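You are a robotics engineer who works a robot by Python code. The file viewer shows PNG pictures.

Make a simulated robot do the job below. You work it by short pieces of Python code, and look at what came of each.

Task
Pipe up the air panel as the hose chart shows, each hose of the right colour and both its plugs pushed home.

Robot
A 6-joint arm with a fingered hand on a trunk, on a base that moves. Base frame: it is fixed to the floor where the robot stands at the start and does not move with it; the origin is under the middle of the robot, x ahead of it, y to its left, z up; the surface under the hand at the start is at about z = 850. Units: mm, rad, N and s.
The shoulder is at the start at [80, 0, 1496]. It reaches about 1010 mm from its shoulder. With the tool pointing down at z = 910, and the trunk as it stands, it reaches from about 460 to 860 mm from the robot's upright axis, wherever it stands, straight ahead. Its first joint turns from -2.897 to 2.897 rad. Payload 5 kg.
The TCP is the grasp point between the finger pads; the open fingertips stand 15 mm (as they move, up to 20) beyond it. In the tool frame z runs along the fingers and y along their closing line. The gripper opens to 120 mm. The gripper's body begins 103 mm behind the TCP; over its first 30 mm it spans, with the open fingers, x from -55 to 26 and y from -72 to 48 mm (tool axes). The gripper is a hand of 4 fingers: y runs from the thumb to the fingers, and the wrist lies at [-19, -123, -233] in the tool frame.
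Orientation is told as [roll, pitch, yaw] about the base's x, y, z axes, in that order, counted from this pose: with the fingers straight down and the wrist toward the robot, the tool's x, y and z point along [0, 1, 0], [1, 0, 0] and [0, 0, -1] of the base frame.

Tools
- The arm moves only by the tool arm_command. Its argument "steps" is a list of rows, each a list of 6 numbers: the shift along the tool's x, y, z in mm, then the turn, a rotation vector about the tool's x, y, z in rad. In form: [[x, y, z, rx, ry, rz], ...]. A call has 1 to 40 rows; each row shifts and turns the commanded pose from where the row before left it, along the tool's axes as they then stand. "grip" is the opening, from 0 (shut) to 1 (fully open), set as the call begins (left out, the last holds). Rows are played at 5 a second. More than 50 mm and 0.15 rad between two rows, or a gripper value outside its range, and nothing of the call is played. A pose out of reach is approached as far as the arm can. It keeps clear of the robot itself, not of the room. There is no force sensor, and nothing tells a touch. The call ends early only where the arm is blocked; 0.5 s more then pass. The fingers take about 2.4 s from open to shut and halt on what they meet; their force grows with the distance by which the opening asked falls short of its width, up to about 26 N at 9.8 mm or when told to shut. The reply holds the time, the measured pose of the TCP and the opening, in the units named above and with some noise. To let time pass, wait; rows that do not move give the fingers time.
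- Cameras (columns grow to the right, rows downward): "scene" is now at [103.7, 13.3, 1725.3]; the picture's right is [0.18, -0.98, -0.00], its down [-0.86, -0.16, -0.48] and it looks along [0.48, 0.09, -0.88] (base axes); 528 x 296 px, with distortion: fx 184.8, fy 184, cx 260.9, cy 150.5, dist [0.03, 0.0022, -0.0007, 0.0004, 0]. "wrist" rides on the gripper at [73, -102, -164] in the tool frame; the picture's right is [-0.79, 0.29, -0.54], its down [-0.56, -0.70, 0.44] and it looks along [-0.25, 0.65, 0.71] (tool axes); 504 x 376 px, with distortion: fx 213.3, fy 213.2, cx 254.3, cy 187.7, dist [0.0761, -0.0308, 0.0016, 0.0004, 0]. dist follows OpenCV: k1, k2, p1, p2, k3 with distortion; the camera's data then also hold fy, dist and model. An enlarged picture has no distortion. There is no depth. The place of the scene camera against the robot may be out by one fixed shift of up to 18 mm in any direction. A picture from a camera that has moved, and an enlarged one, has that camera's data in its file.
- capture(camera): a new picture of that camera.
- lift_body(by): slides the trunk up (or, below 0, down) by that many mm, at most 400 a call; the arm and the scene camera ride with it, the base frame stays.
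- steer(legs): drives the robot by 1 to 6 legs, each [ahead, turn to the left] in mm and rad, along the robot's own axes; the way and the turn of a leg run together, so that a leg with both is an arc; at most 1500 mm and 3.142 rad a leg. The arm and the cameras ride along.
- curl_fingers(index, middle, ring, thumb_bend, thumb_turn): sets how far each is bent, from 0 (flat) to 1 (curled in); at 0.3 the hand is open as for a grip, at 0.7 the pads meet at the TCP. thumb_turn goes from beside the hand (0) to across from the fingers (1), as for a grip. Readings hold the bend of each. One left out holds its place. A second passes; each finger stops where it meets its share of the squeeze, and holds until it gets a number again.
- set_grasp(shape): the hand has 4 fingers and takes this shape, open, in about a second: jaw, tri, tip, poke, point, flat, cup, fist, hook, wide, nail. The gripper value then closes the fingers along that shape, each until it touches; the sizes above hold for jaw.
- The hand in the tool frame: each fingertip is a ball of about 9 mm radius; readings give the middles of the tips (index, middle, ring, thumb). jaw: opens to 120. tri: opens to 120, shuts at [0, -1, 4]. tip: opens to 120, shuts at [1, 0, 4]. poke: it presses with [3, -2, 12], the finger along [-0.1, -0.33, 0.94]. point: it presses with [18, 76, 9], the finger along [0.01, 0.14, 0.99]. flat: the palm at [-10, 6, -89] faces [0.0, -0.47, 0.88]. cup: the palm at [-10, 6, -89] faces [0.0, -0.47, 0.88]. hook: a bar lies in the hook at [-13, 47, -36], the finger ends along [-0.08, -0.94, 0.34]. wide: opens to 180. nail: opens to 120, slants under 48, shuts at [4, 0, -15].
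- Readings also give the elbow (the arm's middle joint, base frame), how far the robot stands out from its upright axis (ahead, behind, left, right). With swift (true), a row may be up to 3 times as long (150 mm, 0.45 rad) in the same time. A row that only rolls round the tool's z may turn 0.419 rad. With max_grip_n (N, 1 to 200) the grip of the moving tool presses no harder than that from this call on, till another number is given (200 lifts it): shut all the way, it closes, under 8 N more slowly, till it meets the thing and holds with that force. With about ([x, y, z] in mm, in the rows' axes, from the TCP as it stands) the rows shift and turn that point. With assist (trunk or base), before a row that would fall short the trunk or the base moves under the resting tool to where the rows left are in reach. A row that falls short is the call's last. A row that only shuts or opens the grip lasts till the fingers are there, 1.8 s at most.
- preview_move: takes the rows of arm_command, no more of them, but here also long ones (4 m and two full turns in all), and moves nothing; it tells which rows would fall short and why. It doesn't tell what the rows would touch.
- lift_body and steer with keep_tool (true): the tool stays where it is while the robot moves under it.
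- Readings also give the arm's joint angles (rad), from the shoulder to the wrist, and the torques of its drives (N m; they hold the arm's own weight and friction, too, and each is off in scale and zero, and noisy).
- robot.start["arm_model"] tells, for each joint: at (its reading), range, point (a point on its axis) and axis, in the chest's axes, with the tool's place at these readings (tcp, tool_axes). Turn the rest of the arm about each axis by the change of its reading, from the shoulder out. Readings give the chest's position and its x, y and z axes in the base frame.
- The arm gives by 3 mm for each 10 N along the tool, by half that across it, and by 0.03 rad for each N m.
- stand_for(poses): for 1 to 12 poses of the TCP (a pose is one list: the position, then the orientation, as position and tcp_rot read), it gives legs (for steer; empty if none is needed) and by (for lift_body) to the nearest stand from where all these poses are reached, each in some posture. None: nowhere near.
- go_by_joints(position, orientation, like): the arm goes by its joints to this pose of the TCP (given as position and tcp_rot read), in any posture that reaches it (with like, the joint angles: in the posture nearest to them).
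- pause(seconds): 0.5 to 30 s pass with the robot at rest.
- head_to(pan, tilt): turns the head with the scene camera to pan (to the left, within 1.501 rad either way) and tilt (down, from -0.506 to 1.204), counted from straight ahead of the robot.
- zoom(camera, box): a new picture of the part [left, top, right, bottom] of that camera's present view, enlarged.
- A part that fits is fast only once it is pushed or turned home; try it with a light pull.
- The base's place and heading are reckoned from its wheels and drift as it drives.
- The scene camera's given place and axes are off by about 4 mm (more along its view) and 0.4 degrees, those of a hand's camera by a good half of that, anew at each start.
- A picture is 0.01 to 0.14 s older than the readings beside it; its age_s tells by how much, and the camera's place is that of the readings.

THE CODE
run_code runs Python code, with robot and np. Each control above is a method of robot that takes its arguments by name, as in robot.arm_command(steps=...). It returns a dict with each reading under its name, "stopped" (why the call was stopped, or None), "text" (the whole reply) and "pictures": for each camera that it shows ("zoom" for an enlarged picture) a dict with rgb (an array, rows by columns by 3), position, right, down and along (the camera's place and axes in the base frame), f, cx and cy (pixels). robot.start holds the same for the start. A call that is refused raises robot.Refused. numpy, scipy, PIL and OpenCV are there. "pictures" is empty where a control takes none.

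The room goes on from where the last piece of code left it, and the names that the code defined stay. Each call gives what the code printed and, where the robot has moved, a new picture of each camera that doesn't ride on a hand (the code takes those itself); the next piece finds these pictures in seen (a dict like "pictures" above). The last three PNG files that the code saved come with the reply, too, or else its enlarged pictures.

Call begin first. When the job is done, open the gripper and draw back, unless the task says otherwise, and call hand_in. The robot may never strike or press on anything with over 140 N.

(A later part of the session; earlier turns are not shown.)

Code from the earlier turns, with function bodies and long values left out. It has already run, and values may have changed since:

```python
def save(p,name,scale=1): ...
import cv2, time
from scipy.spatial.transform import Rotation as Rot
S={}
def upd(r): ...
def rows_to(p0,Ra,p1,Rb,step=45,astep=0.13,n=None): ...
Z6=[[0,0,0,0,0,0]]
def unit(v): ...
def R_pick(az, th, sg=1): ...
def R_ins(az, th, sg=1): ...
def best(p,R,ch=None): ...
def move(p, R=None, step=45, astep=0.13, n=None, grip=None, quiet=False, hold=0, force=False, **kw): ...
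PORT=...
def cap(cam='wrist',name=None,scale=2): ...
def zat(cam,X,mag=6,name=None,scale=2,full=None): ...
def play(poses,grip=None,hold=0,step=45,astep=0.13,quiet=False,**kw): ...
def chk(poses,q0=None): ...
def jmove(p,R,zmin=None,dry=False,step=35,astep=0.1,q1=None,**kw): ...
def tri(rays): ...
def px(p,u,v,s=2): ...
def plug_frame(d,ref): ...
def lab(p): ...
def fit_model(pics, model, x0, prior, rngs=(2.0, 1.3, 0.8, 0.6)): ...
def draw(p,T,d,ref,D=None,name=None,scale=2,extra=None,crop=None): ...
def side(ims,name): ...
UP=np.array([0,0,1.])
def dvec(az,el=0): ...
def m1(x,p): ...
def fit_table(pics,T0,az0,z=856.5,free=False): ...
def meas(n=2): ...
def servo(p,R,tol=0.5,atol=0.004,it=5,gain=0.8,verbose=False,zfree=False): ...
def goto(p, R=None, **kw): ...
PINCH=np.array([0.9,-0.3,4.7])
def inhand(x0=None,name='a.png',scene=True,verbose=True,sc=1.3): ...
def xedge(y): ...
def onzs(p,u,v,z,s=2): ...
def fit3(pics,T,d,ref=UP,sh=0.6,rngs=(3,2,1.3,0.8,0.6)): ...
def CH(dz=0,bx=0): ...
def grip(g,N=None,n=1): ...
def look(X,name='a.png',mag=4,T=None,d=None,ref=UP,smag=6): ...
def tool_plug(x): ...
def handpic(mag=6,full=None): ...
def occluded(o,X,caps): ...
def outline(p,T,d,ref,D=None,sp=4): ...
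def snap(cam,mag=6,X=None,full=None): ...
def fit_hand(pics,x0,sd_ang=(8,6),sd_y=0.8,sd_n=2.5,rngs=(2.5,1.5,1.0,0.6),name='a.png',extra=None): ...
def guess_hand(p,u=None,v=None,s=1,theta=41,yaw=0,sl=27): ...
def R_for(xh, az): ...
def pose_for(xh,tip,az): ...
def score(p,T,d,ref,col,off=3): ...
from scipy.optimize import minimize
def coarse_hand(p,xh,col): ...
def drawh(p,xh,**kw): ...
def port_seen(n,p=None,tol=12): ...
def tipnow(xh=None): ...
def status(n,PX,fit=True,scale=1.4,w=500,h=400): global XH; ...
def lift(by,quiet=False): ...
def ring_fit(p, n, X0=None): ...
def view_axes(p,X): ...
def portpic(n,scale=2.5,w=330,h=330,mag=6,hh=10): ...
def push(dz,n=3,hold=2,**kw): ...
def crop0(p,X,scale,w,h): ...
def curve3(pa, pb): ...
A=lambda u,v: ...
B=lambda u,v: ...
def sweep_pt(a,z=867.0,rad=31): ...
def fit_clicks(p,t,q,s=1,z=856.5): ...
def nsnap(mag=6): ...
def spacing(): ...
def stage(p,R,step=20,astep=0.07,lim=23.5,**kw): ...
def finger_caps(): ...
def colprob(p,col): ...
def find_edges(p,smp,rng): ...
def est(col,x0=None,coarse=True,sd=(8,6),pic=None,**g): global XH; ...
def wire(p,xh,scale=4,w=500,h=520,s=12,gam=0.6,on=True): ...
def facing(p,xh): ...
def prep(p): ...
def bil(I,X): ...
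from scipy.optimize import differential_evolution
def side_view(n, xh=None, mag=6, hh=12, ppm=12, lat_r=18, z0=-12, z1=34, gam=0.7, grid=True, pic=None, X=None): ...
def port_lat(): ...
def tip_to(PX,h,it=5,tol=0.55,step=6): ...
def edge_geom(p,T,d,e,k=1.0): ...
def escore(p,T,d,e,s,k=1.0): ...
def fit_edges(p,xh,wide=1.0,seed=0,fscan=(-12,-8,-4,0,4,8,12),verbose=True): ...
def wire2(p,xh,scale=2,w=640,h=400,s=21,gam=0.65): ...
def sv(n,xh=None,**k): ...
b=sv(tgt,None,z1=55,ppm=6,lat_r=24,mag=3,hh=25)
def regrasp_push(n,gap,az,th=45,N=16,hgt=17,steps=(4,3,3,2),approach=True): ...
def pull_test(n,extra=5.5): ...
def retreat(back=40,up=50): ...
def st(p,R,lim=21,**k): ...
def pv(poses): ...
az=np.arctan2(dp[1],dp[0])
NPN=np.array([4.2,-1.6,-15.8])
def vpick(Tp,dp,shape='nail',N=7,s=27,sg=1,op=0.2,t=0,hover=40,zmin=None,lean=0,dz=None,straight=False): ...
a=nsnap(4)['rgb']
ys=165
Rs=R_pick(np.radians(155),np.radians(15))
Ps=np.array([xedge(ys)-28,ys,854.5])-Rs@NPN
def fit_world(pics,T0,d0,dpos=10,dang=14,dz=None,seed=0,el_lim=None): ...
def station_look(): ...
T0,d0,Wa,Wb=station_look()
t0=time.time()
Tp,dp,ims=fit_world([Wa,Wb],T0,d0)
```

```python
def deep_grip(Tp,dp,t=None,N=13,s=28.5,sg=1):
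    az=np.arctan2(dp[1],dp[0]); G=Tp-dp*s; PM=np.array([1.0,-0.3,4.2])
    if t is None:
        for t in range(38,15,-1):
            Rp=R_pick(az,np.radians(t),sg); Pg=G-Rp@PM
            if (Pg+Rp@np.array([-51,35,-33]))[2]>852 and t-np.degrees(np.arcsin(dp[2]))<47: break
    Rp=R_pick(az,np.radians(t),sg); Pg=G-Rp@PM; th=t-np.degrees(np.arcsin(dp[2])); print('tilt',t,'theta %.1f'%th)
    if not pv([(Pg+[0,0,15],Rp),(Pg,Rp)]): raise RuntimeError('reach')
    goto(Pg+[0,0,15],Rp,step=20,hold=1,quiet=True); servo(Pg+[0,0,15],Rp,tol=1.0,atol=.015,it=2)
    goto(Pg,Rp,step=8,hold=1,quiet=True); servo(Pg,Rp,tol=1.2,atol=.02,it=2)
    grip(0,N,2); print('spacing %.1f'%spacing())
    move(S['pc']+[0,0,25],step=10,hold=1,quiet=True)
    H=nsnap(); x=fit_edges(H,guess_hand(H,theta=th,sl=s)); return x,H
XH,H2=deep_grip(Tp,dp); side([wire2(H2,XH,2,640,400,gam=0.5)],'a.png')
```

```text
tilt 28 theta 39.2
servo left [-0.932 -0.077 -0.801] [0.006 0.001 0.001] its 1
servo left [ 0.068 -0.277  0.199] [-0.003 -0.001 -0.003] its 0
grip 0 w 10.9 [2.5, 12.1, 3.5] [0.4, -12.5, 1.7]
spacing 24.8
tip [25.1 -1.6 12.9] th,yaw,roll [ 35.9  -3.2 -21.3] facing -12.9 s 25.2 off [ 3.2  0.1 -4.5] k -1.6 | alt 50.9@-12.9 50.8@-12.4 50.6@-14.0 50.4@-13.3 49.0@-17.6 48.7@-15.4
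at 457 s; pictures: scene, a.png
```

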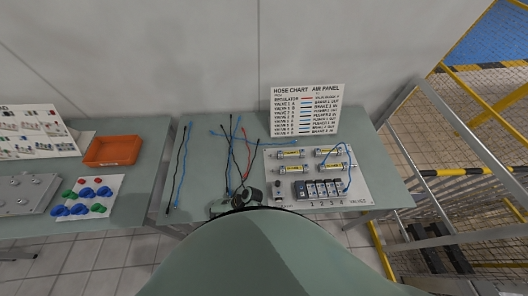

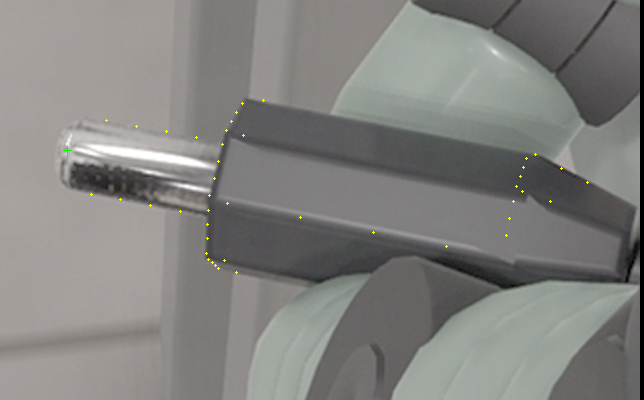

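```python
def regrip(xh,down,s=28.5,N=13):
    move(S['pc']+[0,0,-down],step=8,hold=1,quiet=True); T,d=tipnow(xh); Rn=S['R'].copy(); Pg=T-d*s-Rn@np.array([1.0,-0.3,4.2]); print('shift',Pg-S['p'],'G',T-d*s)
    grip(0.2,None,0); goto(Pg,Rn,step=5,hold=1,quiet=True); servo(Pg,Rn,tol=1.2,atol=.02,it=2); grip(0,N,2); print('spacing %.1f'%spacing())
    move(S['pc']+[0,0,25],step=10,hold=1,quiet=True)
    H=nsnap(); x=fit_edges(H,guess_hand(H,theta=np.degrees(xh[3]),sl=s)); return x,H
XH,H2=regrip(XH,25); side([wire2(H2,XH,2,640,400,gam=0.5)],'a.png')
```

```text
shift [ 2.601 -1.21   7.524] G [321.698 165.04  849.8  ]
grip 0.2 w 24.7 [1.3, 21.6, 3.7] [-0.5, -21.6, 3.9]
servo left [-0.499  0.39   0.224] [0. 0. 0.] its 1
grip 0 w 11.7 [1.4, 12.4, 3.7] [0.3, -13.6, 3.1]
spacing 26.0
tip [25.7 -3.  21.5] th,yaw,roll [33.9 -4.6  4.5] facing -11.3 s 30.8 off [-0.7  0.   1. ] k -1.9 | alt 56.6@-10.9 56.4@-11.8 55.9@-19.2 55.6@-17.3 54.6@-15.9 51.3@-7.0
at 466 s; pictures: scene, a.png
```

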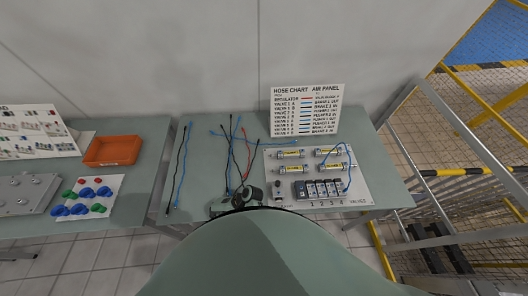

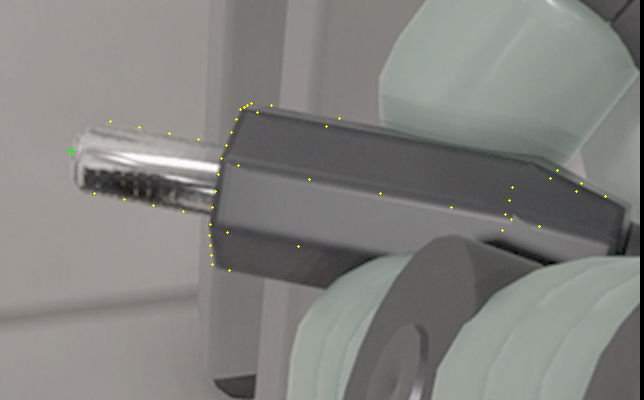

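```python
def jstage(p,R,lim=23.5,**k):
    poses=jmove(p,R,dry=True,step=25,astep=0.08,**k)
    if not pv(poses): raise RuntimeError('reach')
    r=play(poses,step=30,astep=0.1,quiet=True); print('at',S['p'],'spacing %.1f'%spacing(),r['fingertips'][0],r['fingertips'][3])
    if spacing()<lim: raise RuntimeError('grip slipping')
stage([380,175,930],R_pick(np.radians(150),np.radians(15)))
lift(-50); 
jstage([470,190,1000],R_for(XH,np.radians(-25))); a=nsnap()['rgb']
jstage([470,190,1110],R_for(XH,np.radians(-25))); b=nsnap()['rgb']
side([a,b],'a.png'); zat('scene',[620,60,900],2.4,'b.png',1.3);
```

```text
at [381.6 175.8 928.7] spacing 26.0 [1.4, 12.4, 3.7] [0.3, -13.6, 3.1]
lift -50 moved [ -0.2  -1.4 -48.9] t 468.1 chest [-1.2, -0.5, 1505.6] [2.5, 13.3, 4.6] [0.3, -13.6, 3.1] None
jpath n 16 low 867 tcp box [385. 150. 881.] [ 470.  190. 1000.] hand xmax 485 margin 0.43
PREVIEW: would fall short: row 9, 10, 11, 12, 13, 14, 15, 16 (row 9: the arm would meet the robot's body; short by 13.0 mm and 0.087 rad; the last pose is in reach with the trunk moved by -150.0 mm; with assist the robot looks for a place from which the rows are in rea
Traceback (most recent call last):
  File "code117", line 9, in <module>
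    jstage([470,190,1000],R_for(XH,np.radians(-25))); a=nsnap()['rgb']
    ~~~~~~^^^^^^^^^^^^^^^^^^^^^^^^^^^^^^^^^^^^^^^^^^
  File "code117", line 4, in jstage
    if not pv(poses): raise RuntimeError('reach')
                      ^^^^^^^^^^^^^^^^^^^^^^^^^^^
RuntimeError: reach
at 468 s; pictures: scene
```

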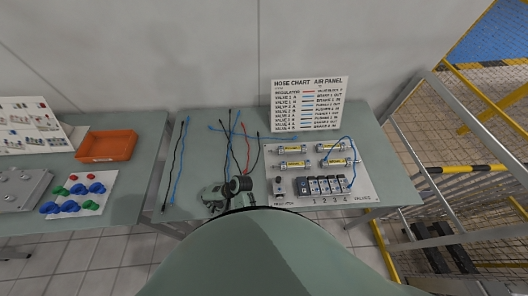

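```python
stage([440,185,950],R_pick(np.radians(145),np.radians(5)))
for x,y,a in ((520,190,-25),(540,190,-40),(500,150,-55),(480,200,-65)):
    for z in (1000,1150):
        try:
            poses=jmove([x,y,z],R_for(XH,np.radians(a)),dry=True,step=25,astep=0.08); print(x,y,a,z,pv(poses))
        except Exception as e: print(x,y,a,z,e)
```

```text
at [443.6 188.7 948.9] spacing 26.6 [2.5, 13.3, 4.6] [1.5, -13.3, 3.4]
jpath n 14 low 937 tcp box [449. 169. 950.] [ 520.  190. 1000.] hand xmax 533 margin 0.48
520 190 -25 1000 True
jpath n 14 low 943 tcp box [449. 184. 956.] [ 520.  190. 1150.] hand xmax 532 margin 0.14
520 190 -25 1150 True
jpath n 14 low 937 tcp box [448. 157. 950.] [ 540.  190. 1000.] hand xmax 555 margin 0.48
540 190 -40 1000 True
jpath n 14 low 940 tcp box [450. 177. 953.] [ 540.  190. 1150.] hand xmax 556 margin 0.26
540 190 -40 1150 True
jpath n 15 low 937 tcp box [441. 134. 951.] [ 500.  180. 1000.] hand xmax 522 margin 0.45
500 150 -55 1000 True
jpath n 15 low 937 tcp box [445. 150. 951.] [ 503.  181. 1150.] hand xmax 533 margin 0.24
500 150 -55 1150 True
jpath n 17 low 937 tcp box [439. 161. 951.] [ 480.  200. 1000.] hand xmax 517 margin 0.37
480 200 -65 1000 True
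jpath n 16 low 937 tcp box [444. 171. 951.] [ 495.  200. 1150.] hand xmax 535 margin 0.34
480 200 -65 1150 True
at 470 s; pictures: scene
```

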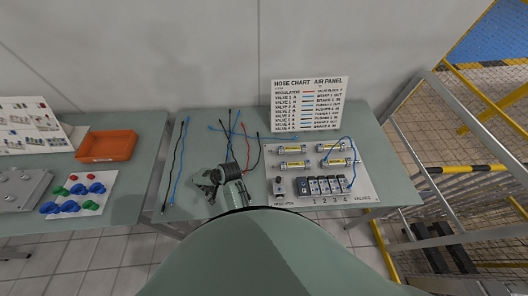

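```python
jstage([500,170,1010],R_for(XH,np.radians(-50))); a=nsnap()['rgb']
jstage([490,190,1150],R_for(XH,np.radians(-55))); upd(robot.pause(seconds=1)); b=nsnap()['rgb']
side([a,b],'a.png'); zat('scene',[620,60,950],2.4,'b.png',1.3);
```

```text
jpath n 15 low 937 tcp box [442. 148. 951.] [ 500.  180. 1010.] hand xmax 522 margin 0.45
at [ 502.3  168.9 1008.6] spacing 26.6 [2.5, 13.3, 4.6] [1.5, -13.3, 3.4]
jpath n 6 low 1022 tcp box [ 490.  175. 1034.] [ 504.  190. 1150.] hand xmax 522 margin 0.30
at [ 490.2  191.2 1149.2] spacing 26.6 [2.5, 13.3, 4.6] [1.5, -13.3, 3.4]
at 477 s; pictures: scene, a.png, b.png
```

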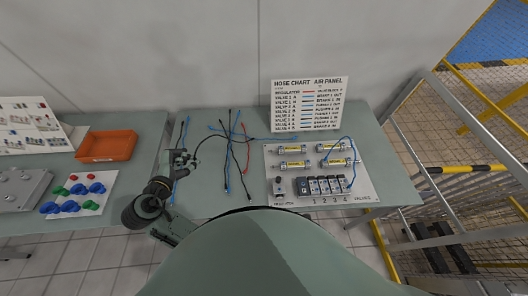

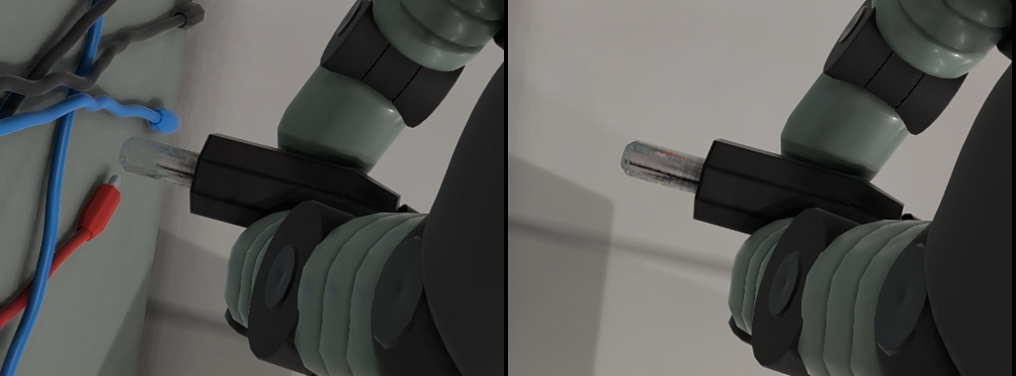

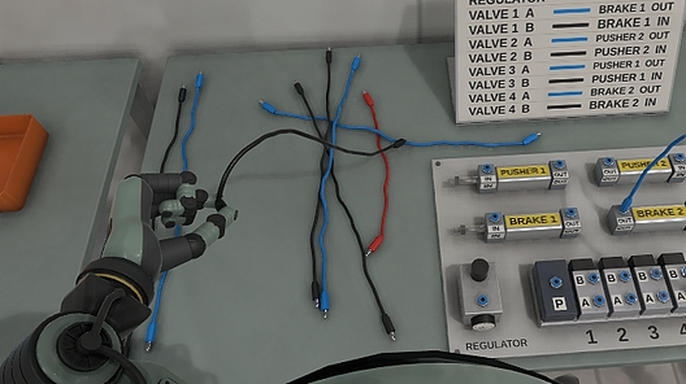

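```python
for p,a in (([440,260,1270],-60),([420,280,1270],-75),([460,260,1270],-70)):
    try:
        poses=jmove(p,R_for(XH,np.radians(a)),dry=True,step=25,astep=0.08); print(p,a,pv(poses))
    except Exception as e: print(p,a,e)
jstage([430,270,1280],R_for(XH,np.radians(-70))); upd(robot.pause(seconds=1)); 
Sa=zat('scene',[620,150,1000],2.0,'b.png',1.3); side([nsnap()['rgb'],cap('wrist')['rgb']],'a.png')
```

```text
jpath n 6 low 1159 tcp box [ 440.  203. 1172.] [ 487.  260. 1270.] hand xmax 506 margin 0.15
[440, 260, 1270] -60 True
[420, 280, 1270] -75 no posture
jpath n 6 low 1159 tcp box [ 460.  203. 1172.] [ 491.  260. 1270.] hand xmax 510 margin 0.11
[460, 260, 1270] -70 True
jpath n 7 low 1159 tcp box [ 430.  203. 1172.] [ 488.  270. 1280.] hand xmax 507 margin 0.06
at [ 430.2  271.9 1277.1] spacing 25.4 [2.5, 13.3, 4.6] [0.9, -12.0, 2.5]
at 481 s; pictures: scene, b.png, a.png
```

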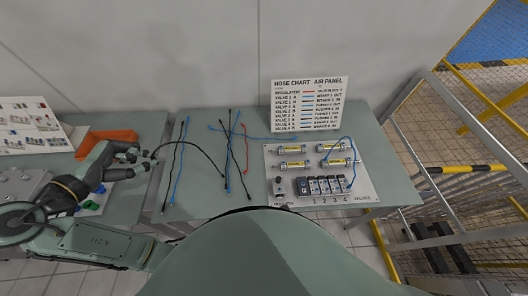

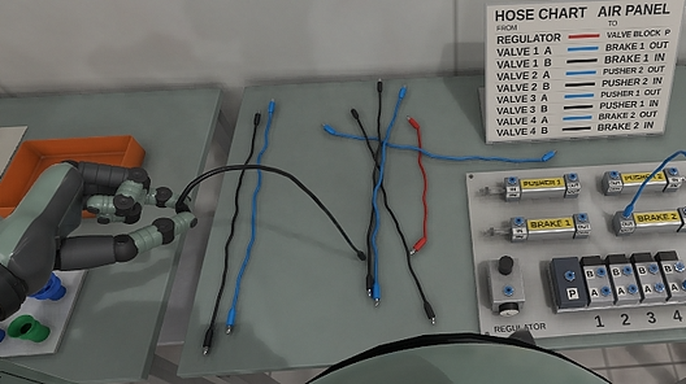

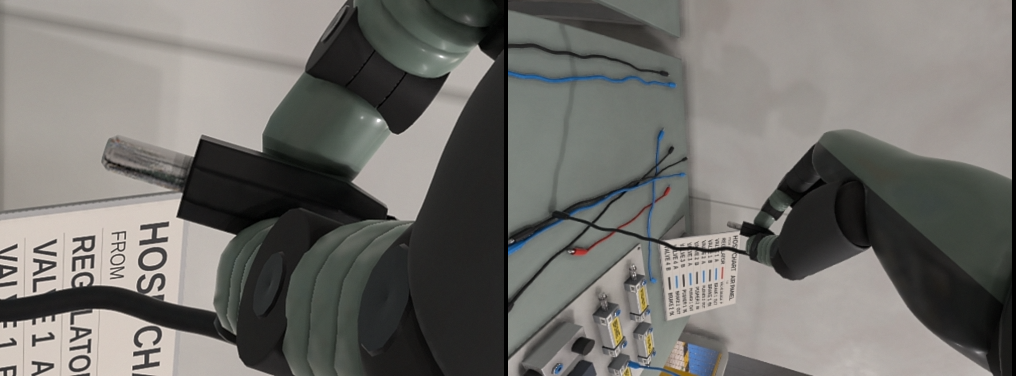

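```python
H2=nsnap(); XH=fit_edges(H2,XH)
def wp(L): return [(np.array(p,float),R_for(XH,np.radians(a))) for p,a in L]
for L in ([([450,180,1250],-45),([460,70,1220],-25),([450,-60,1150],-30),([430,-200,1090],-55),([421,-350,1040],-80)],
          [([470,180,1240],-45),([490,70,1200],-25),([470,-60,1140],-30),([430,-200,1090],-55),([421,-350,1040],-80)],
          [([470,180,1240],-55),([470,70,1200],-45),([450,-60,1140],-45),([430,-200,1090],-60),([421,-350,1040],-80)]):
    print(chk(wp(L))[0],pv(wp(L)))
```

```text
tip [31.7 -3.3 15.7] th,yaw,roll [21.  -6.2  7.7] facing 0.2 s 33.2 off [-0.1 -0.   0.2] k -1.1 | alt 82.7@0.2 82.7@-0.1 82.7@-1.1 79.3@-0.7 79.1@1.5 77.5@-3.9
PREVIEW: would fall short: row 5, 6, 7, 8, 9, 10, 11, 13, 14, 15, 16, 17, 18, 19 (row 5: joint 3 at its end (1 is at the shoulder); short by 15.0 mm and 0.052 rad; the last pose is in reach with the trunk moved by -100.0 mm; with assist the robot looks for a place from
-0.1557226102082634 False
PREVIEW: would fall short: row 6, 7, 8, 9, 10, 11, 12, 13, 14, 15, 16, 17, 18, 19 (row 6: joint 3 at its end (1 is at the shoulder); short by 30.0 mm and 0.087 rad; the last pose is in reach with the trunk moved by -100.0 mm; with assist the robot looks for a place fro
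-0.057853019663052674 False
PREVIEW: would fall short: row 6, 7, 8, 9, 10, 11, 12, 13, 14, 15, 16, 17, 18 (row 6: the arm would meet the robot's body; short by 6.0 mm and 0.017 rad; the last pose is in reach with the trunk moved by -100.0 mm; with assist the robot looks for a place from which the
-0.019345867520962123 False
at 481 s; pictures: scene, 1059_zoom.png
```

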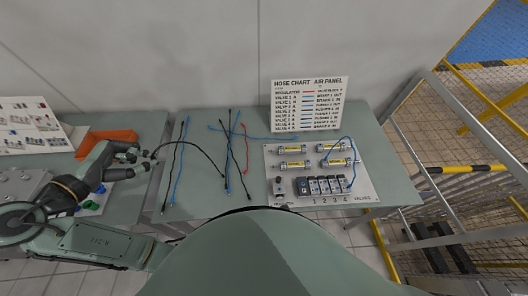

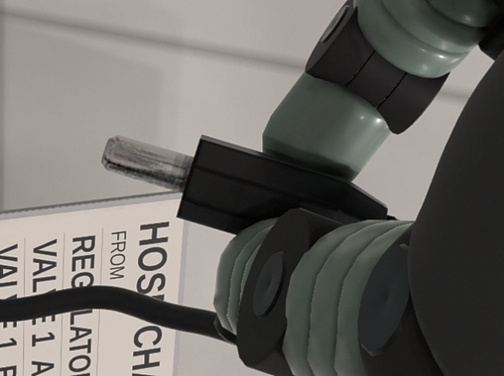

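```python
lift(-70)
def wq(L,th=33): return [(np.array(p,float),R_ins(np.radians(a),np.radians(th))) for p,a in L]
L=[([450,150,1190],-70),([455,20,1170],-75),([445,-110,1130],-80),([425,-250,1070],-85),([421,-350,1030],-90)]
print(chk(wq(L))[0],pv(wq(L)))
zat('scene',[600,100,1000],2.0,'b.png',1.2);
```

```text
lift -70 moved [ -1.3  -0.3 -68.1] t 482.3 chest [0.2, -0.6, 1434.4] [2.5, 13.3, 4.6] [-0.5, -12.7, 2.7] None
PREVIEW: would fall short: row 7, 8, 9, 10, 11, 12 (row 7: joint 3 at its end (1 is at the shoulder); short by 21.0 mm and 0.017 rad; another posture of the arm reaches the last pose; with assist the robot looks for a place from which the rows are in reach)
fingertips 
-0.06655106853646542 False
at 483 s; pictures: scene, b.png
```

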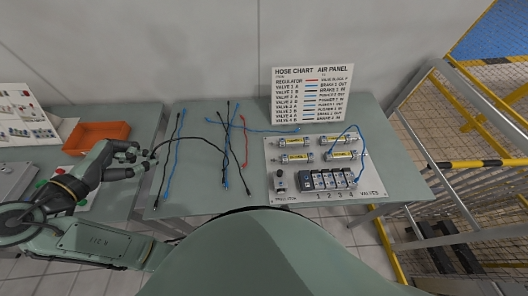

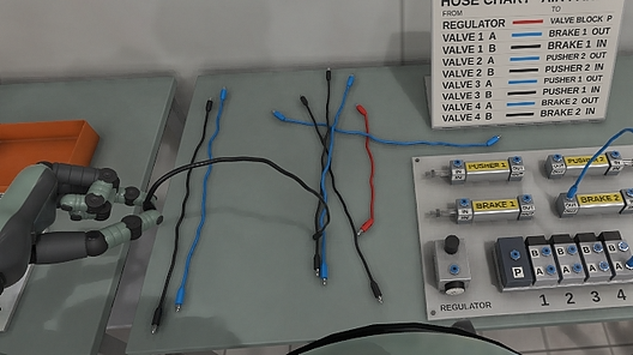

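```python
def trunk(z):
    by=z-S['r']['chest position'][2]; r=upd(robot.lift_body(by=float(by),keep_tool=True)); print('trunk',r['chest position'],'tool off',S['p']-S['pc'],r['stopped'])
trunk(1520)
for L in ([([450,150,1180],-72),([455,20,1160],-80),([445,-110,1120],-85),([425,-250,1070],-88),([421,-350,1030],-90)],
          [([470,150,1180],-72),([480,20,1160],-80),([465,-110,1120],-85),([435,-250,1070],-88),([421,-350,1030],-90)]):
    ok=pv(wq(L)); print(chk(wq(L))[0],ok)
    if ok: break
```

```text
trunk [0.5, -0.3, 1518.6] tool off [ 0.   2.  -2.9] None
PREVIEW: would fall short: row 11, 12, 13, 14, 15, 16, 17 (row 11: the arm would meet the robot's body; short by 37.0 mm and 0.017 rad; another posture of the arm reaches the last pose; with assist the robot looks for a place from which the rows are in reach)
fingertip
0.12517094667275575 False
PREVIEW: would fall short: row 12, 13, 14, 15, 16, 17 (row 12: the arm would meet the robot's body; short by 12.0 mm and 0.0 rad; another posture of the arm reaches the last pose; with assist the robot looks for a place from which the rows are in reach)
fingertips at t
0.13630708326041585 False
at 485 s; pictures: scene
```

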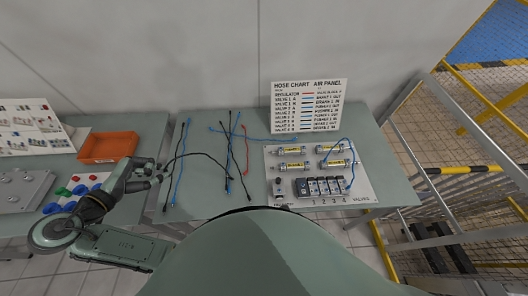

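```python
for L in ([([470,150,1180],-72),([485,20,1160],-80),([495,-110,1110],-88),([475,-240,1060],-92),([425,-360,1020],-92)],
          [([470,150,1180],-72),([495,20,1150],-80),([515,-110,1100],-88),([490,-240,1050],-92),([430,-360,1015],-92)]):
    ok=pv(wq(L)); print(chk(wq(L))[0],ok)
    if ok: break
if ok:
    P=wq(L); ims=[]
    for i,(p,R) in enumerate(P):
        stage(p,R,step=22)
        if i in (1,2,4): ims.append(cv2.resize(zat('scene',[580,-120,950],2.0)['rgb'],None,fx=0.9,fy=0.9))
    side(ims[:2],'a.png'); side([ims[2],nsnap()['rgb']],'b.png')
```

```text
0.13630708326041585 True
at [ 468.2  152.2 1178.3] spacing 26.2 [2.5, 13.3, 4.6] [-0.5, -12.7, 2.7]
at [ 482.8   22.4 1161.1] spacing 26.2 [2.5, 13.3, 4.6] [-0.5, -12.7, 2.7]
at [ 493.4 -107.5 1109.3] spacing 26.2 [2.5, 13.3, 4.6] [-0.5, -12.7, 2.7]
at [ 476.  -236.6 1058.7] spacing 26.2 [2.5, 13.3, 4.6] [-0.5, -12.7, 2.7]
at [ 422.7 -359.6 1020.7] spacing 26.6 [3.3, 14.1, 4.5] [-1.2, -12.1, 2.8]
at 497 s; pictures: scene, a.png, b.png
```

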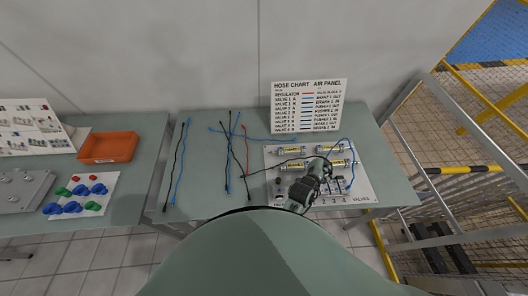

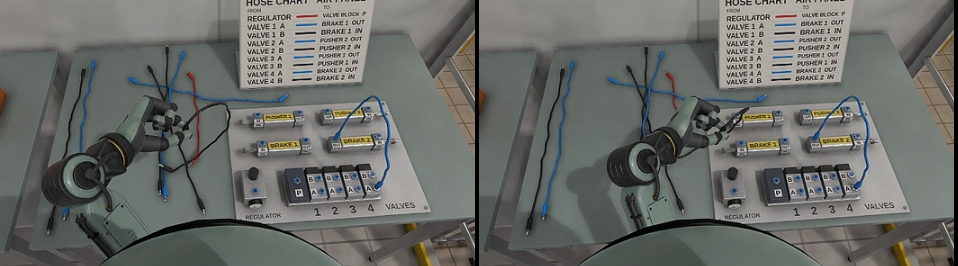

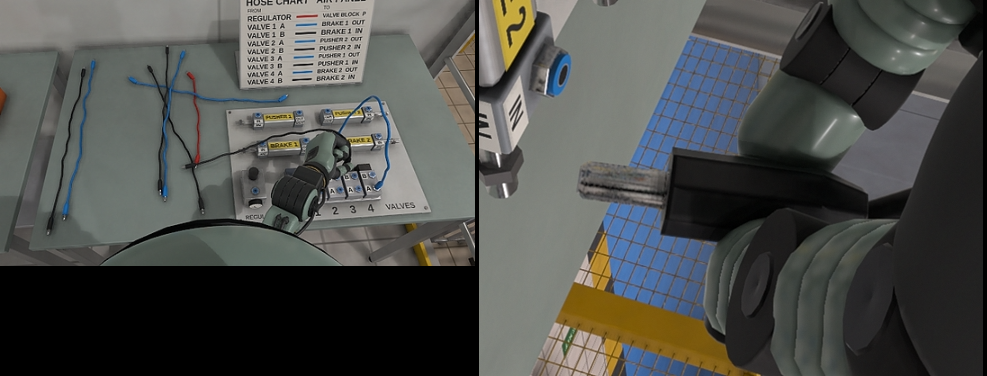

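```python
tgt='B4'; AZ=np.radians(-92)
H2=nsnap(); XH=fit_edges(H2,XH,wide=1.3)
stage(*pose_for(XH,PORT[tgt]+[6,-22,55],AZ),step=15)
stage(*pose_for(XH,PORT[tgt]+[3,0,30],AZ),step=10,hold=2)
H2=nsnap(); XH=fit_edges(H2,XH,wide=1.0)
side([wire2(H2,XH,1.8,560,400,gam=0.5),cv2.resize(cap('wrist')['rgb'],None,fx=0.95,fy=0.95)],'a.png'); print(tipnow()[0]-PORT[tgt],tipnow()[1])
```

```text
tip [28.4 -5.4 21.1] th,yaw,roll [ 34.  -11.1   1.1] facing -8.2 s 33.1 off [ 0.5 -0.  -0.7] k -0.8 | alt 75.7@-8.3 75.5@-8.4 75.3@-6.0 75.0@-6.1 68.6@-15.6 64.1@0.2
at [ 422.9 -488.4 1006.5] spacing 25.9 [2.6, 12.6, 5.8] [-2.4, -12.6, 2.6]
at [ 421.8 -464.9  982.3] spacing 25.9 [2.6, 12.6, 5.8] [-2.4, -12.6, 2.6]
tip [24.2 -8.3 23.1] th,yaw,roll [ 41.6 -15.   -0.6] facing -12.7 s 31.6 off [ 1.2 -0.1 -1.4] k -2.8 | alt 71.8@-12.7 71.0@-12.0 70.2@-10.5 69.8@-10.2 69.5@-11.3 66.4@-18.4
[-1.127 -2.438 34.075] [-0.074 -0.13  -0.989]
at 509 s; pictures: scene, a.png
```

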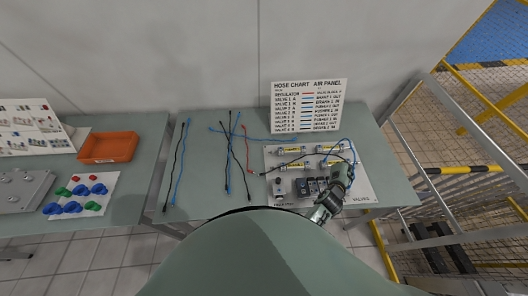

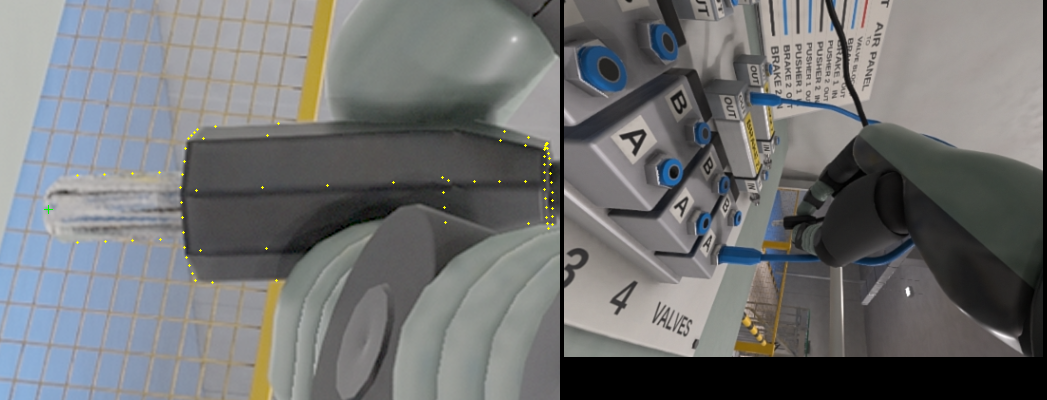

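```python
AZ=np.radians(-100)
def hover(n,h,az,refit=True,wide=0.7,gam=0.5):
    global XH
    p,R=pose_for(XH,PORT[n]+[0,0,h],az); stage(p+(S['pc']-S['p'])*0.8,R,step=8,astep=0.05,hold=1)
    H=nsnap()
    if refit: XH=fit_edges(H,XH,wide=wide)
    a=side_view(n,XH,z1=h+22,z0=-8,ppm=10,lat_r=16); PX=port_lat(); print('tip rel',tipnow()[0]-PX,'dir',tipnow()[1])
    side([a,wire2(H,XH,1.8,560,400,gam=gam)],'a.png'); return PX
PX=hover(tgt,10,AZ)
```

```text
at [ 421.1 -468.1  958.5] spacing 25.9 [2.6, 12.6, 5.8] [-2.4, -12.6, 2.6]
tip [22.7 -7.8 24.7] th,yaw,roll [ 46.7 -14.2  -2.6] facing -16.8 s 31.4 off [ 1.7 -0.1 -1.6] k -1.7 | alt 75.6@-16.8 74.5@-18.6 73.7@-13.4 73.7@-19.0 71.8@-24.4 69.1@-8.2
ring ends -6.6 7.2 width 13.8 centre 0.30 z-range (np.float64(-3.4), np.float64(1.0)) elev 18.3
tip rel [ 0.971 -3.556  9.945] dir [ 0.001 -0.09  -0.996]
at 516 s; pictures: scene, a.png
```

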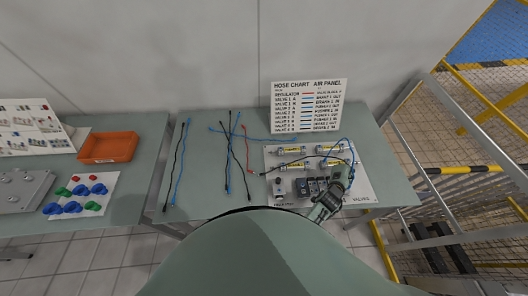

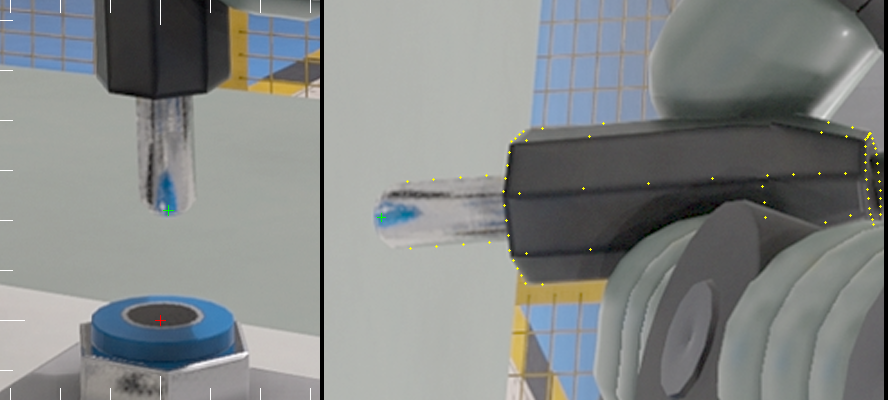

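```python
def enter(n,PX,steps=(2.5,2.5),refit=True):
    global XH
    tip_to(PX,3.0,tol=0.55)
    if refit:
        H=nsnap(); XH=fit_edges(H,XH,wide=0.4,fscan=(-4,4)); ims=[sv(n,XH)]; PX2=port_lat(); PX2[2]=PX[2]; e=tipnow()[0]-PX2; print('rel',e)
        if np.linalg.norm(e[:2])>1.0: PX=PX2; tip_to(PX,3.0,tol=0.6); ims=[sv(n,XH)]
    else: ims=[sv(n,XH)]
    for dz in steps:
        push(dz,n=2,hold=1); print('   tip',tipnow()[0]-PX); ims.append(sv(n,None))
    side(ims,'a.png'); return PX
PX=enter(tgt,PX+[0,0,0.3])
```

```text
tip rel [0.971 0.044 2.945] dir [ 0.001 -0.09  -0.996] its 4
tip [22.4 -8.1 25.8] th,yaw,roll [ 47.2 -14.5  -2.5] facing -17.0 s 32.1 off [ 1.2 -0.1 -1.1] k -1.5 | alt 77.8@-17.1 75.9@-23.0 74.0@-19.9 73.8@-20.4 41.0@-21.4 37.3@-20.8
ring ends -6.7 7.2 width 13.9 centre 0.23 z-range (np.float64(-3.7), np.float64(0.4)) elev 16.3
rel [ 0.582 -0.937  2.356]
tip rel [0.382 0.263 2.256] dir [-0.006 -0.097 -0.995] its 4
p [ 422.1 -464.4  949.5] lag [1.344 0.58  0.273] [2.6, 12.6, 5.8] [-2.4, -12.6, 2.6] tq 10.28 10.96 
   tip [ 1.582 -0.837  0.056]
p [ 420.5 -462.8  947.8] lag [-0.256  2.18   1.073] [2.6, 12.6, 5.8] [-2.1, -12.1, 1.6] tq 8.36 8.73 
   tip [ 0.064  0.645 -1.627]
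at 529 s; pictures: scene, a.png
```

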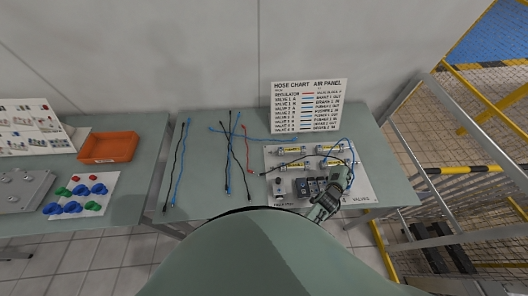

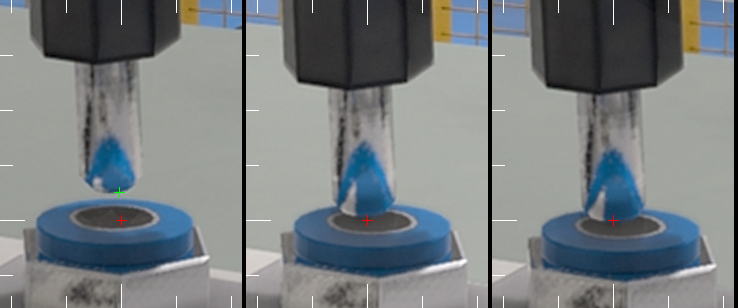

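```python
def deepen(xh,mm):
    cam=np.array([75.3,-100.9,-165.2]); x=xh.copy(); x[:3]=x[:3]+unit(x[:3]-cam)*mm; return x
def retry(n,PX,dfw,dlat,steps=(2.5,2.5)):
    # the tip was seen dfw beyond and dlat right of the hole while in contact
    global XH
    v=S['sv']; true=PX+v['fw']*dfw+v['lat']*dlat; e=true-tipnow()[0]; e[2]=-dfw*np.tan(np.radians(v['el']))*0; print('estimate was off by',e)
    XH=XH.copy(); XH[:3]+=S['R'].T@e
    push(-3.5,n=2,hold=1); return enter(n,PX,steps,refit=False)
PX=retry(tgt,PX,3.4,-0.7)
```

```text
estimate was off by [ 1.887 -3.516 -0.   ]
p [ 420.4 -464.   950.2] lag [-0.356  0.98  -0.027] [2.6, 12.6, 5.8] [-2.0, -13.2, 3.0] tq 10.25 10.76 
tip rel [-0.033 -0.004  2.458] dir [-0.003 -0.099 -0.995] its 2
p [ 416.2 -460.5  951.4] lag [-1.878  0.603  1.947] [2.6, 12.6, 5.8] [-2.0, -13.2, 3.0] tq 10.41 11.17 
   tip [-2.401 -0.492  1.951]
p [ 417.4 -460.1  946.6] lag [-0.678  1.003 -0.353] [2.6, 12.6, 5.8] [-2.0, -13.2, 3.0] tq 10.03 10.81 
   tip [-1.133 -0.104 -2.842]
at 534 s; pictures: scene, a.png
```

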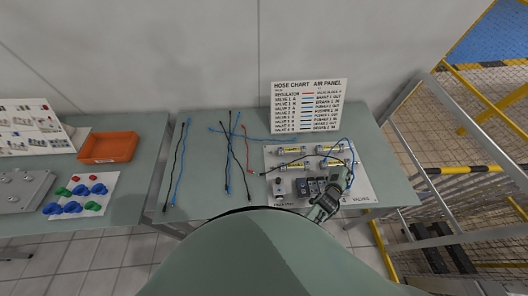

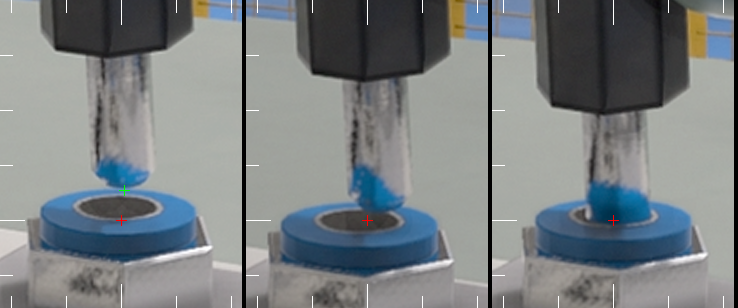

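```python
def push_home(n,PX,first=True,steps=(3,3,4,4,3,3,3),N=16,maxlag=8.5):
    ims=[]
    if first:
        T,d=tipnow(); ft=np.array(S['r']['fingertips']); s=(XH[:3]-(ft[0]+ft[3])/2)@tool_plug(XH)[1]
        e=PX-(T-d*s); e[2]=0; print('centring by',e)
        move(S['pc']+e*0.5+[0,0,-1.5],hold=1,quiet=True); move(S['pc']+e*0.5+[0,0,-1.5],hold=1,quiet=True)
    for i,dz in enumerate(steps):
        kw=dict(grip=0.0,max_grip_n=N) if i==1 else {}
        r=push(dz,n=2,hold=1,**kw); lag=S['p'][2]-S['pc'][2]
        if i>=len(steps)-4 or lag>5: ims.append(sv(n,None,z1=26))
        if r['stopped'] or lag>maxlag or spacing()<22: break
    side(ims[-4:],'a.png')
push_home(tgt,PX,steps=(3,4,4,3,3,3))
```

```text
centring by [ 1.021 -3.061  0.   ]
p [ 419.2 -462.7  943.2] lag [0.101 1.464 2.247] [2.6, 12.6, 5.8] [-3.0, -12.0, 2.5] tq 9.34 8.69 
p [ 419.7 -463.5  940.5] lag [0.601 0.664 3.547] [2.5, 13.3, 5.0] [-3.0, -12.0, 2.5] tq 7.03 8.07 
p [ 418.6 -463.8  939.8] lag [-0.499  0.364  6.847] [4.1, 13.1, 5.0] [-3.0, -12.0, 2.5] tq 3.94 4.69 
p [ 419.2 -463.9  937.4] lag [0.101 0.264 7.447] [4.1, 13.1, 5.0] [-4.3, -11.2, 1.5] tq 3.2 3.47 
p [ 419.8 -463.6  937.3] lag [ 0.701  0.564 10.347] [3.4, 14.2, 5.4] [-4.3, -11.2, 1.5] tq 1.13 1.65
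at 542 s; pictures: scene, a.png
```

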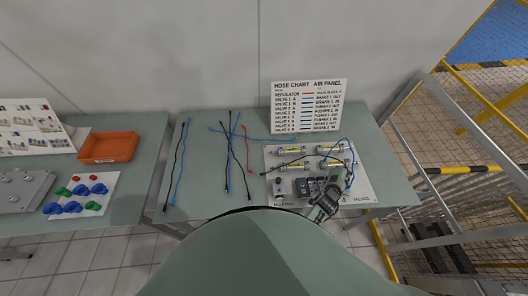

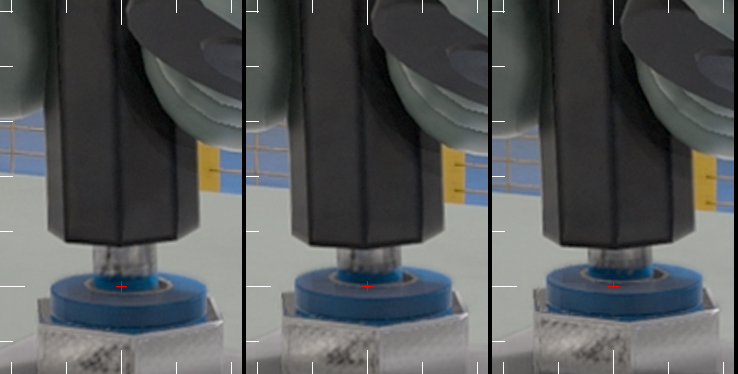

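```python
a=side_view(tgt,None,mag=2.2,hh=30,ppm=4.5,lat_r=60,z0=-15,z1=80); side([a,draw(zat('scene',PORT[tgt]+[0,0,30],6),None,None,None,scale=2.2,crop=(PORT[tgt]+[0,0,30],450,430))],'a.png')
```

```text
at 542 s; pictures: a.png
```

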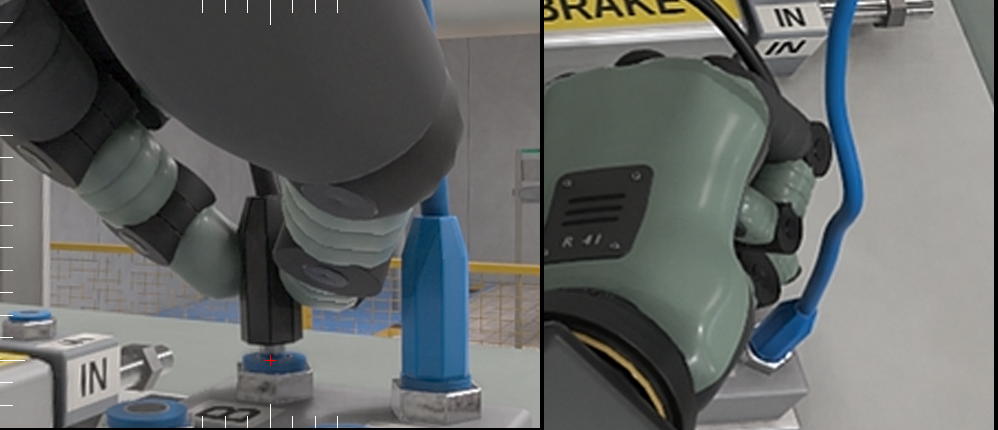

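```python
def wiggle(r_=1.5,dz=0):
    p0=S['pc'].copy(); P=[(p0+[r_*np.cos(a),r_*np.sin(a),-dz*(i+1)/5],S['Rc']) for i,a in enumerate(np.radians([0,90,180,270]))]+[(p0+[0,0,-dz],S['Rc'])]
    r=play(P,hold=1,quiet=True) if False else None
    rows=[];pp=p0
    for p,R in P: rows+=rows_to(pp,R,p,R,n=1)+Z6; pp=p
    r=upd(robot.arm_command(steps=rows)); S['pc']=pp.copy()
    print('p',S['p'],'lag',S['p']-S['pc'],r['fingertips'][0],r['fingertips'][3],'tq',r['joint torques'][1],r['joint torques'][3],r['stopped'] or '')
wiggle(1.5,1); ims=[sv(tgt,None,z1=26)]
if S['p'][2]>934.5: push(2,n=2,hold=2); ims.append(sv(tgt,None,z1=26))
side(ims,'a.png')
```

```text
p [ 419.8 -463.7  932.8] lag [0.701 0.464 6.847] [2.1, 13.9, 5.5] [-4.3, -11.2, 1.5] tq 5.16 4.88
at 544 s; pictures: scene, a.png
```

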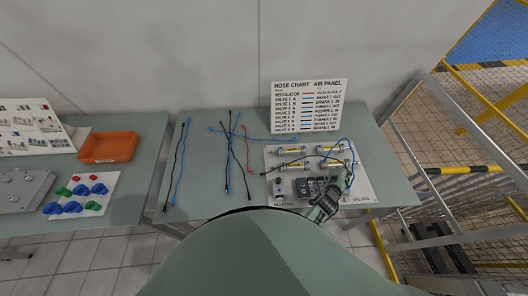

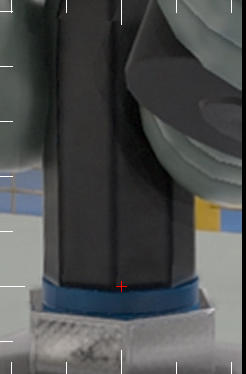

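```python
def finish(n,op=0.19,back=40,up=50):
    ims=[pull_test(n,4.5)]; grip(op,None,0); ims.append(sv(n,None,z1=26)); retreat(back,up); return ims
ims=finish(tgt)
r=move([440,-330,1090],step=30)
side(ims+[zat('scene',[520,-230,900],2.6)['rgb']],'a.png')
```

```text
p [ 419.3 -463.2  934.3] lag [ 0.201  0.964 -0.5  ] [1.9, 13.3, 5.3] [-3.3, -12.4, 2.8] tq 11.56 11.6 
p [ 418.8 -464.   936.9] lag [-0.299  0.164 -2.4  ] [3.0, 11.7, 5.4] [-2.3, -12.0, 3.3] tq 16.44 17.74 
p [ 420.  -464.7  936.6] lag [ 0.901 -0.536  0.8  ] [3.0, 11.7, 5.4] [-2.3, -12.0, 3.3] tq 13.37 13.71 
grip 0.19 w 22.8 [0.9, 21.2, 5.2] [1.7, -20.2, 2.7]
at [ 417.2 -416.7 1029. ] err [ 0.698 -2.332  1.504] [-0.003 -0.004 -0.002] w 23.6 margin 0.57
at [ 440.2 -330.3 1090.8] err [ 0.2 -0.3  0.8] [-0.003 -0.004 -0.   ] w 23.6 margin 0.33
at 552 s; pictures: scene, a.png
```

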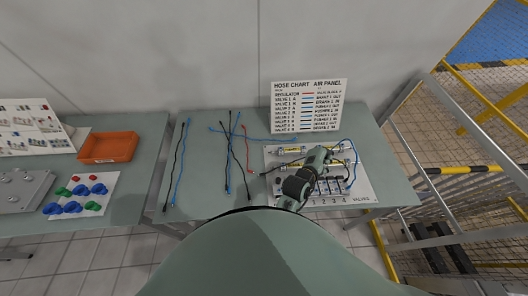

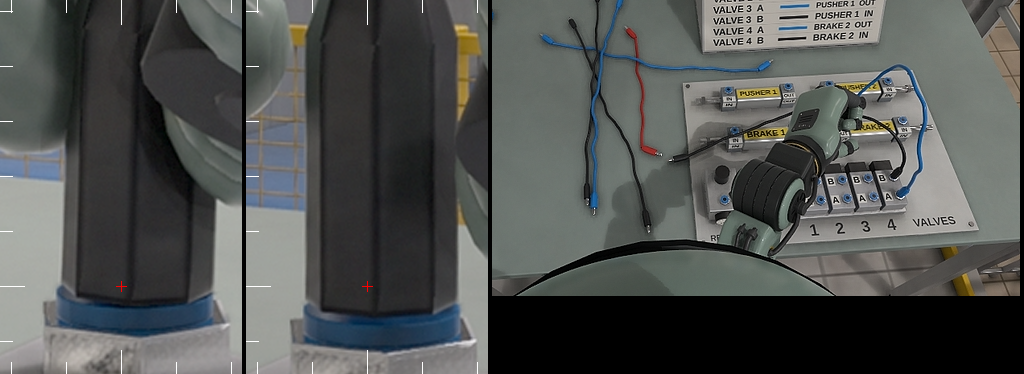

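```python
jstage([560,-150,1030],R_pick(np.radians(90),0),lim=0,zmin=1010)
X0=np.array([535,-70,858.]); Wa=snap('wrist',3,X0)
jstage([640,-120,1000],R_pick(np.radians(140),0),lim=0); Wb=snap('wrist',3,X0)
side([Wa['rgb'],Wb['rgb']],'a.png')
```

```text
jpath n 12 low 1011 tcp box [ 453. -321. 1025.] [ 560. -150. 1078.] hand xmax 600 margin 0.35
at [ 560.7 -150.  1029.6] spacing 43.7 [0.9, 21.2, 5.2] [-0.3, -22.4, 3.0]
jpath n 11 low 987 tcp box [ 568. -148. 1000.] [ 640. -120. 1024.] hand xmax 704 margin 0.35
at [ 639.4 -118.8 1000.3] spacing 43.7 [0.9, 21.2, 5.2] [-0.3, -22.4, 3.0]
at 557 s; pictures: scene, a.png
```

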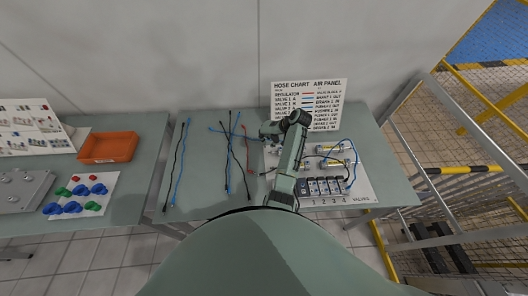

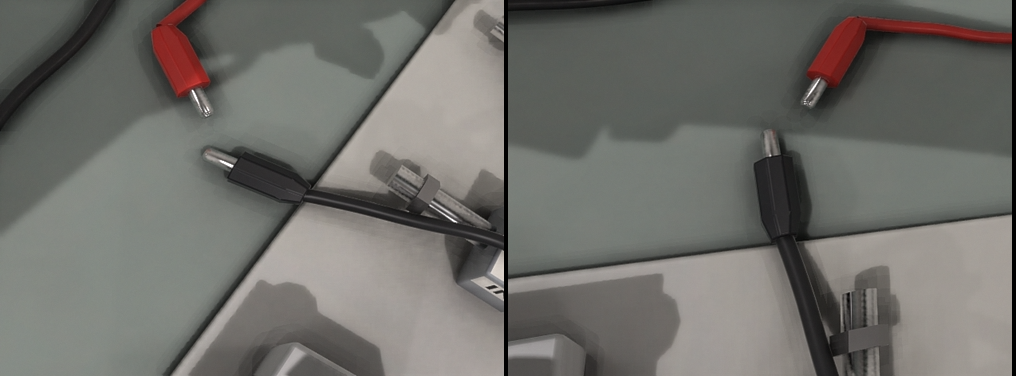

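```python
KT,Kd=fit_clicks(Wa,(204,153),(309,194),1); RT,Rd=fit_clicks(Wa,(208,114),(163,27),1)
print('rod tip',tri([px(Wa,399,177,1),px(Wb,860-508,291,1)]))
az=np.arctan2(Rd[1],Rd[0]); G=RT-Rd*27; print(G)
for sg in (1,-1):
    R=R_pick(az,0,sg); Pg=G+[0,0,2]-R@NPN; print(sg,best(Pg,R),'thumb',G+R@[0,-40,0],'index',G+R@[0,40,0],'ring',G+R@[-50,35,0])
```

```text
len 47.2 tip [539.63  -45.602 856.5  ] az 95.5 moved 0.9
len 45.6 tip [553.947 -37.313 856.5  ] az -120.9 moved 0.5
rod tip (array([ 561.665, -120.478,  886.142]), [0.7, 0.7])
[567.826 -14.153 856.498]
1 -9 thumb [602.137 -34.715 856.498] index [533.516   6.409 856.498] ring [563.507  46.727 856.498]
-1 0.9428365223044977 thumb [533.516   6.409 856.498] index [602.137 -34.715 856.498] ring [572.146 -75.033 856.498]
at 557 s; pictures: none, as the robot has not moved
```

```python
upd(robot.set_grasp(shape='nail')); grip(0.2,7,0)
Rr=R_pick(az,0,-1); jstage(G+[0,0,75]-Rr@NPN,Rr,lim=0,zmin=925)
vpick(RT,Rd,sg=-1,straight=True,op=0.19)
Rs=R_pick(np.radians(200),0,-1)
P=[(np.array([500,-22,885])-Rs@NPN,Rs),(np.array([425,-32,885])-Rs@NPN,Rs),(np.array([425,-32,861])-Rs@NPN,Rs)]
print(pv(P),chk(P)[0],[ (P[2][0]+Rs@v).round() for v in ([0,50,-15],[0,60,-40],[-50,35,-33])])
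```

```text
grip 0.2 w 24.1 [3.9, 19.8, -15.2] [3.4, -21.8, -17.9]
jpath n 19 low 903 tcp box [ 567. -111.  916.] [635. -19. 990.] hand xmax 702 margin 0.37
at [567.6 -18.5 914.3] spacing 43.2 [4.1, 21.3, -15.2] [3.4, -21.8, -17.9]
grip 0.19 w 24.3 [4.1, 21.3, -15.2] [3.4, -21.8, -17.9]
servo left [-1.46   1.122  1.198] [-0.002  0.002 -0.005] its 2
down [0.66  1.378 2.102] lag 1.7 tips z [860.864 861.792]
grip 0 w 9.2 [5.2, 12.2, -16.1] [2.5, -16.2, -17.3]
spacing 28.6
lifted, spacing 26.0
True 0.42606996611933545 [array([439., -82., 860.]), array([442., -91., 885.]), array([387., -85., 878.])]
at 575 s; pictures: scene
```

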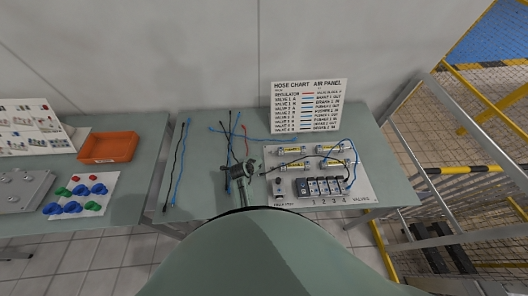

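```python
Rs=R_pick(np.radians(190),0,-1)
for p in ([510,-20,882],[440,-33,882],[440,-33,865]): stage(np.array(p)-Rs@NPN,Rs,step=12,lim=21)
grip(0.2,None,0); move(S['pc']+[0,0,60],step=15)
jstage([545,-110,975],R_pick(np.radians(90),0),lim=0); Wa=snap('wrist',2.4,np.array([510,-40,856.])); save(Wa,'a.png',1.5); zat('scene',[700,0,860],3,'b.png',1.2);
```

```text
at [508.3 -23.1 862.7] spacing 28.1 [5.1, 11.9, -14.7] [2.2, -15.9, -17.8]
at [434.6 -37.5 864.2] spacing 28.1 [5.1, 11.9, -14.7] [2.2, -15.9, -17.8]
at [436.2 -35.  848.3] spacing 28.0 [5.1, 11.9, -14.7] [0.7, -15.6, -17.1]
grip 0.2 w 29.8 [4.0, 21.6, -15.3] [3.0, -26.7, -15.9]
at [437.8 -33.8 908.6] err [ 1.658  1.505 -0.6  ] [-0.006 -0.001  0.002] w 26.4 margin 0.22
jpath n 19 low 896 tcp box [ 439. -110.  910.] [545. -31. 975.] hand xmax 585 margin 0.24
at [ 544.7 -109.6  973.9] spacing 44.1 [4.0, 21.6, -15.3] [3.0, -22.5, -16.5]
at 588 s; pictures: scene, a.png, b.png
```

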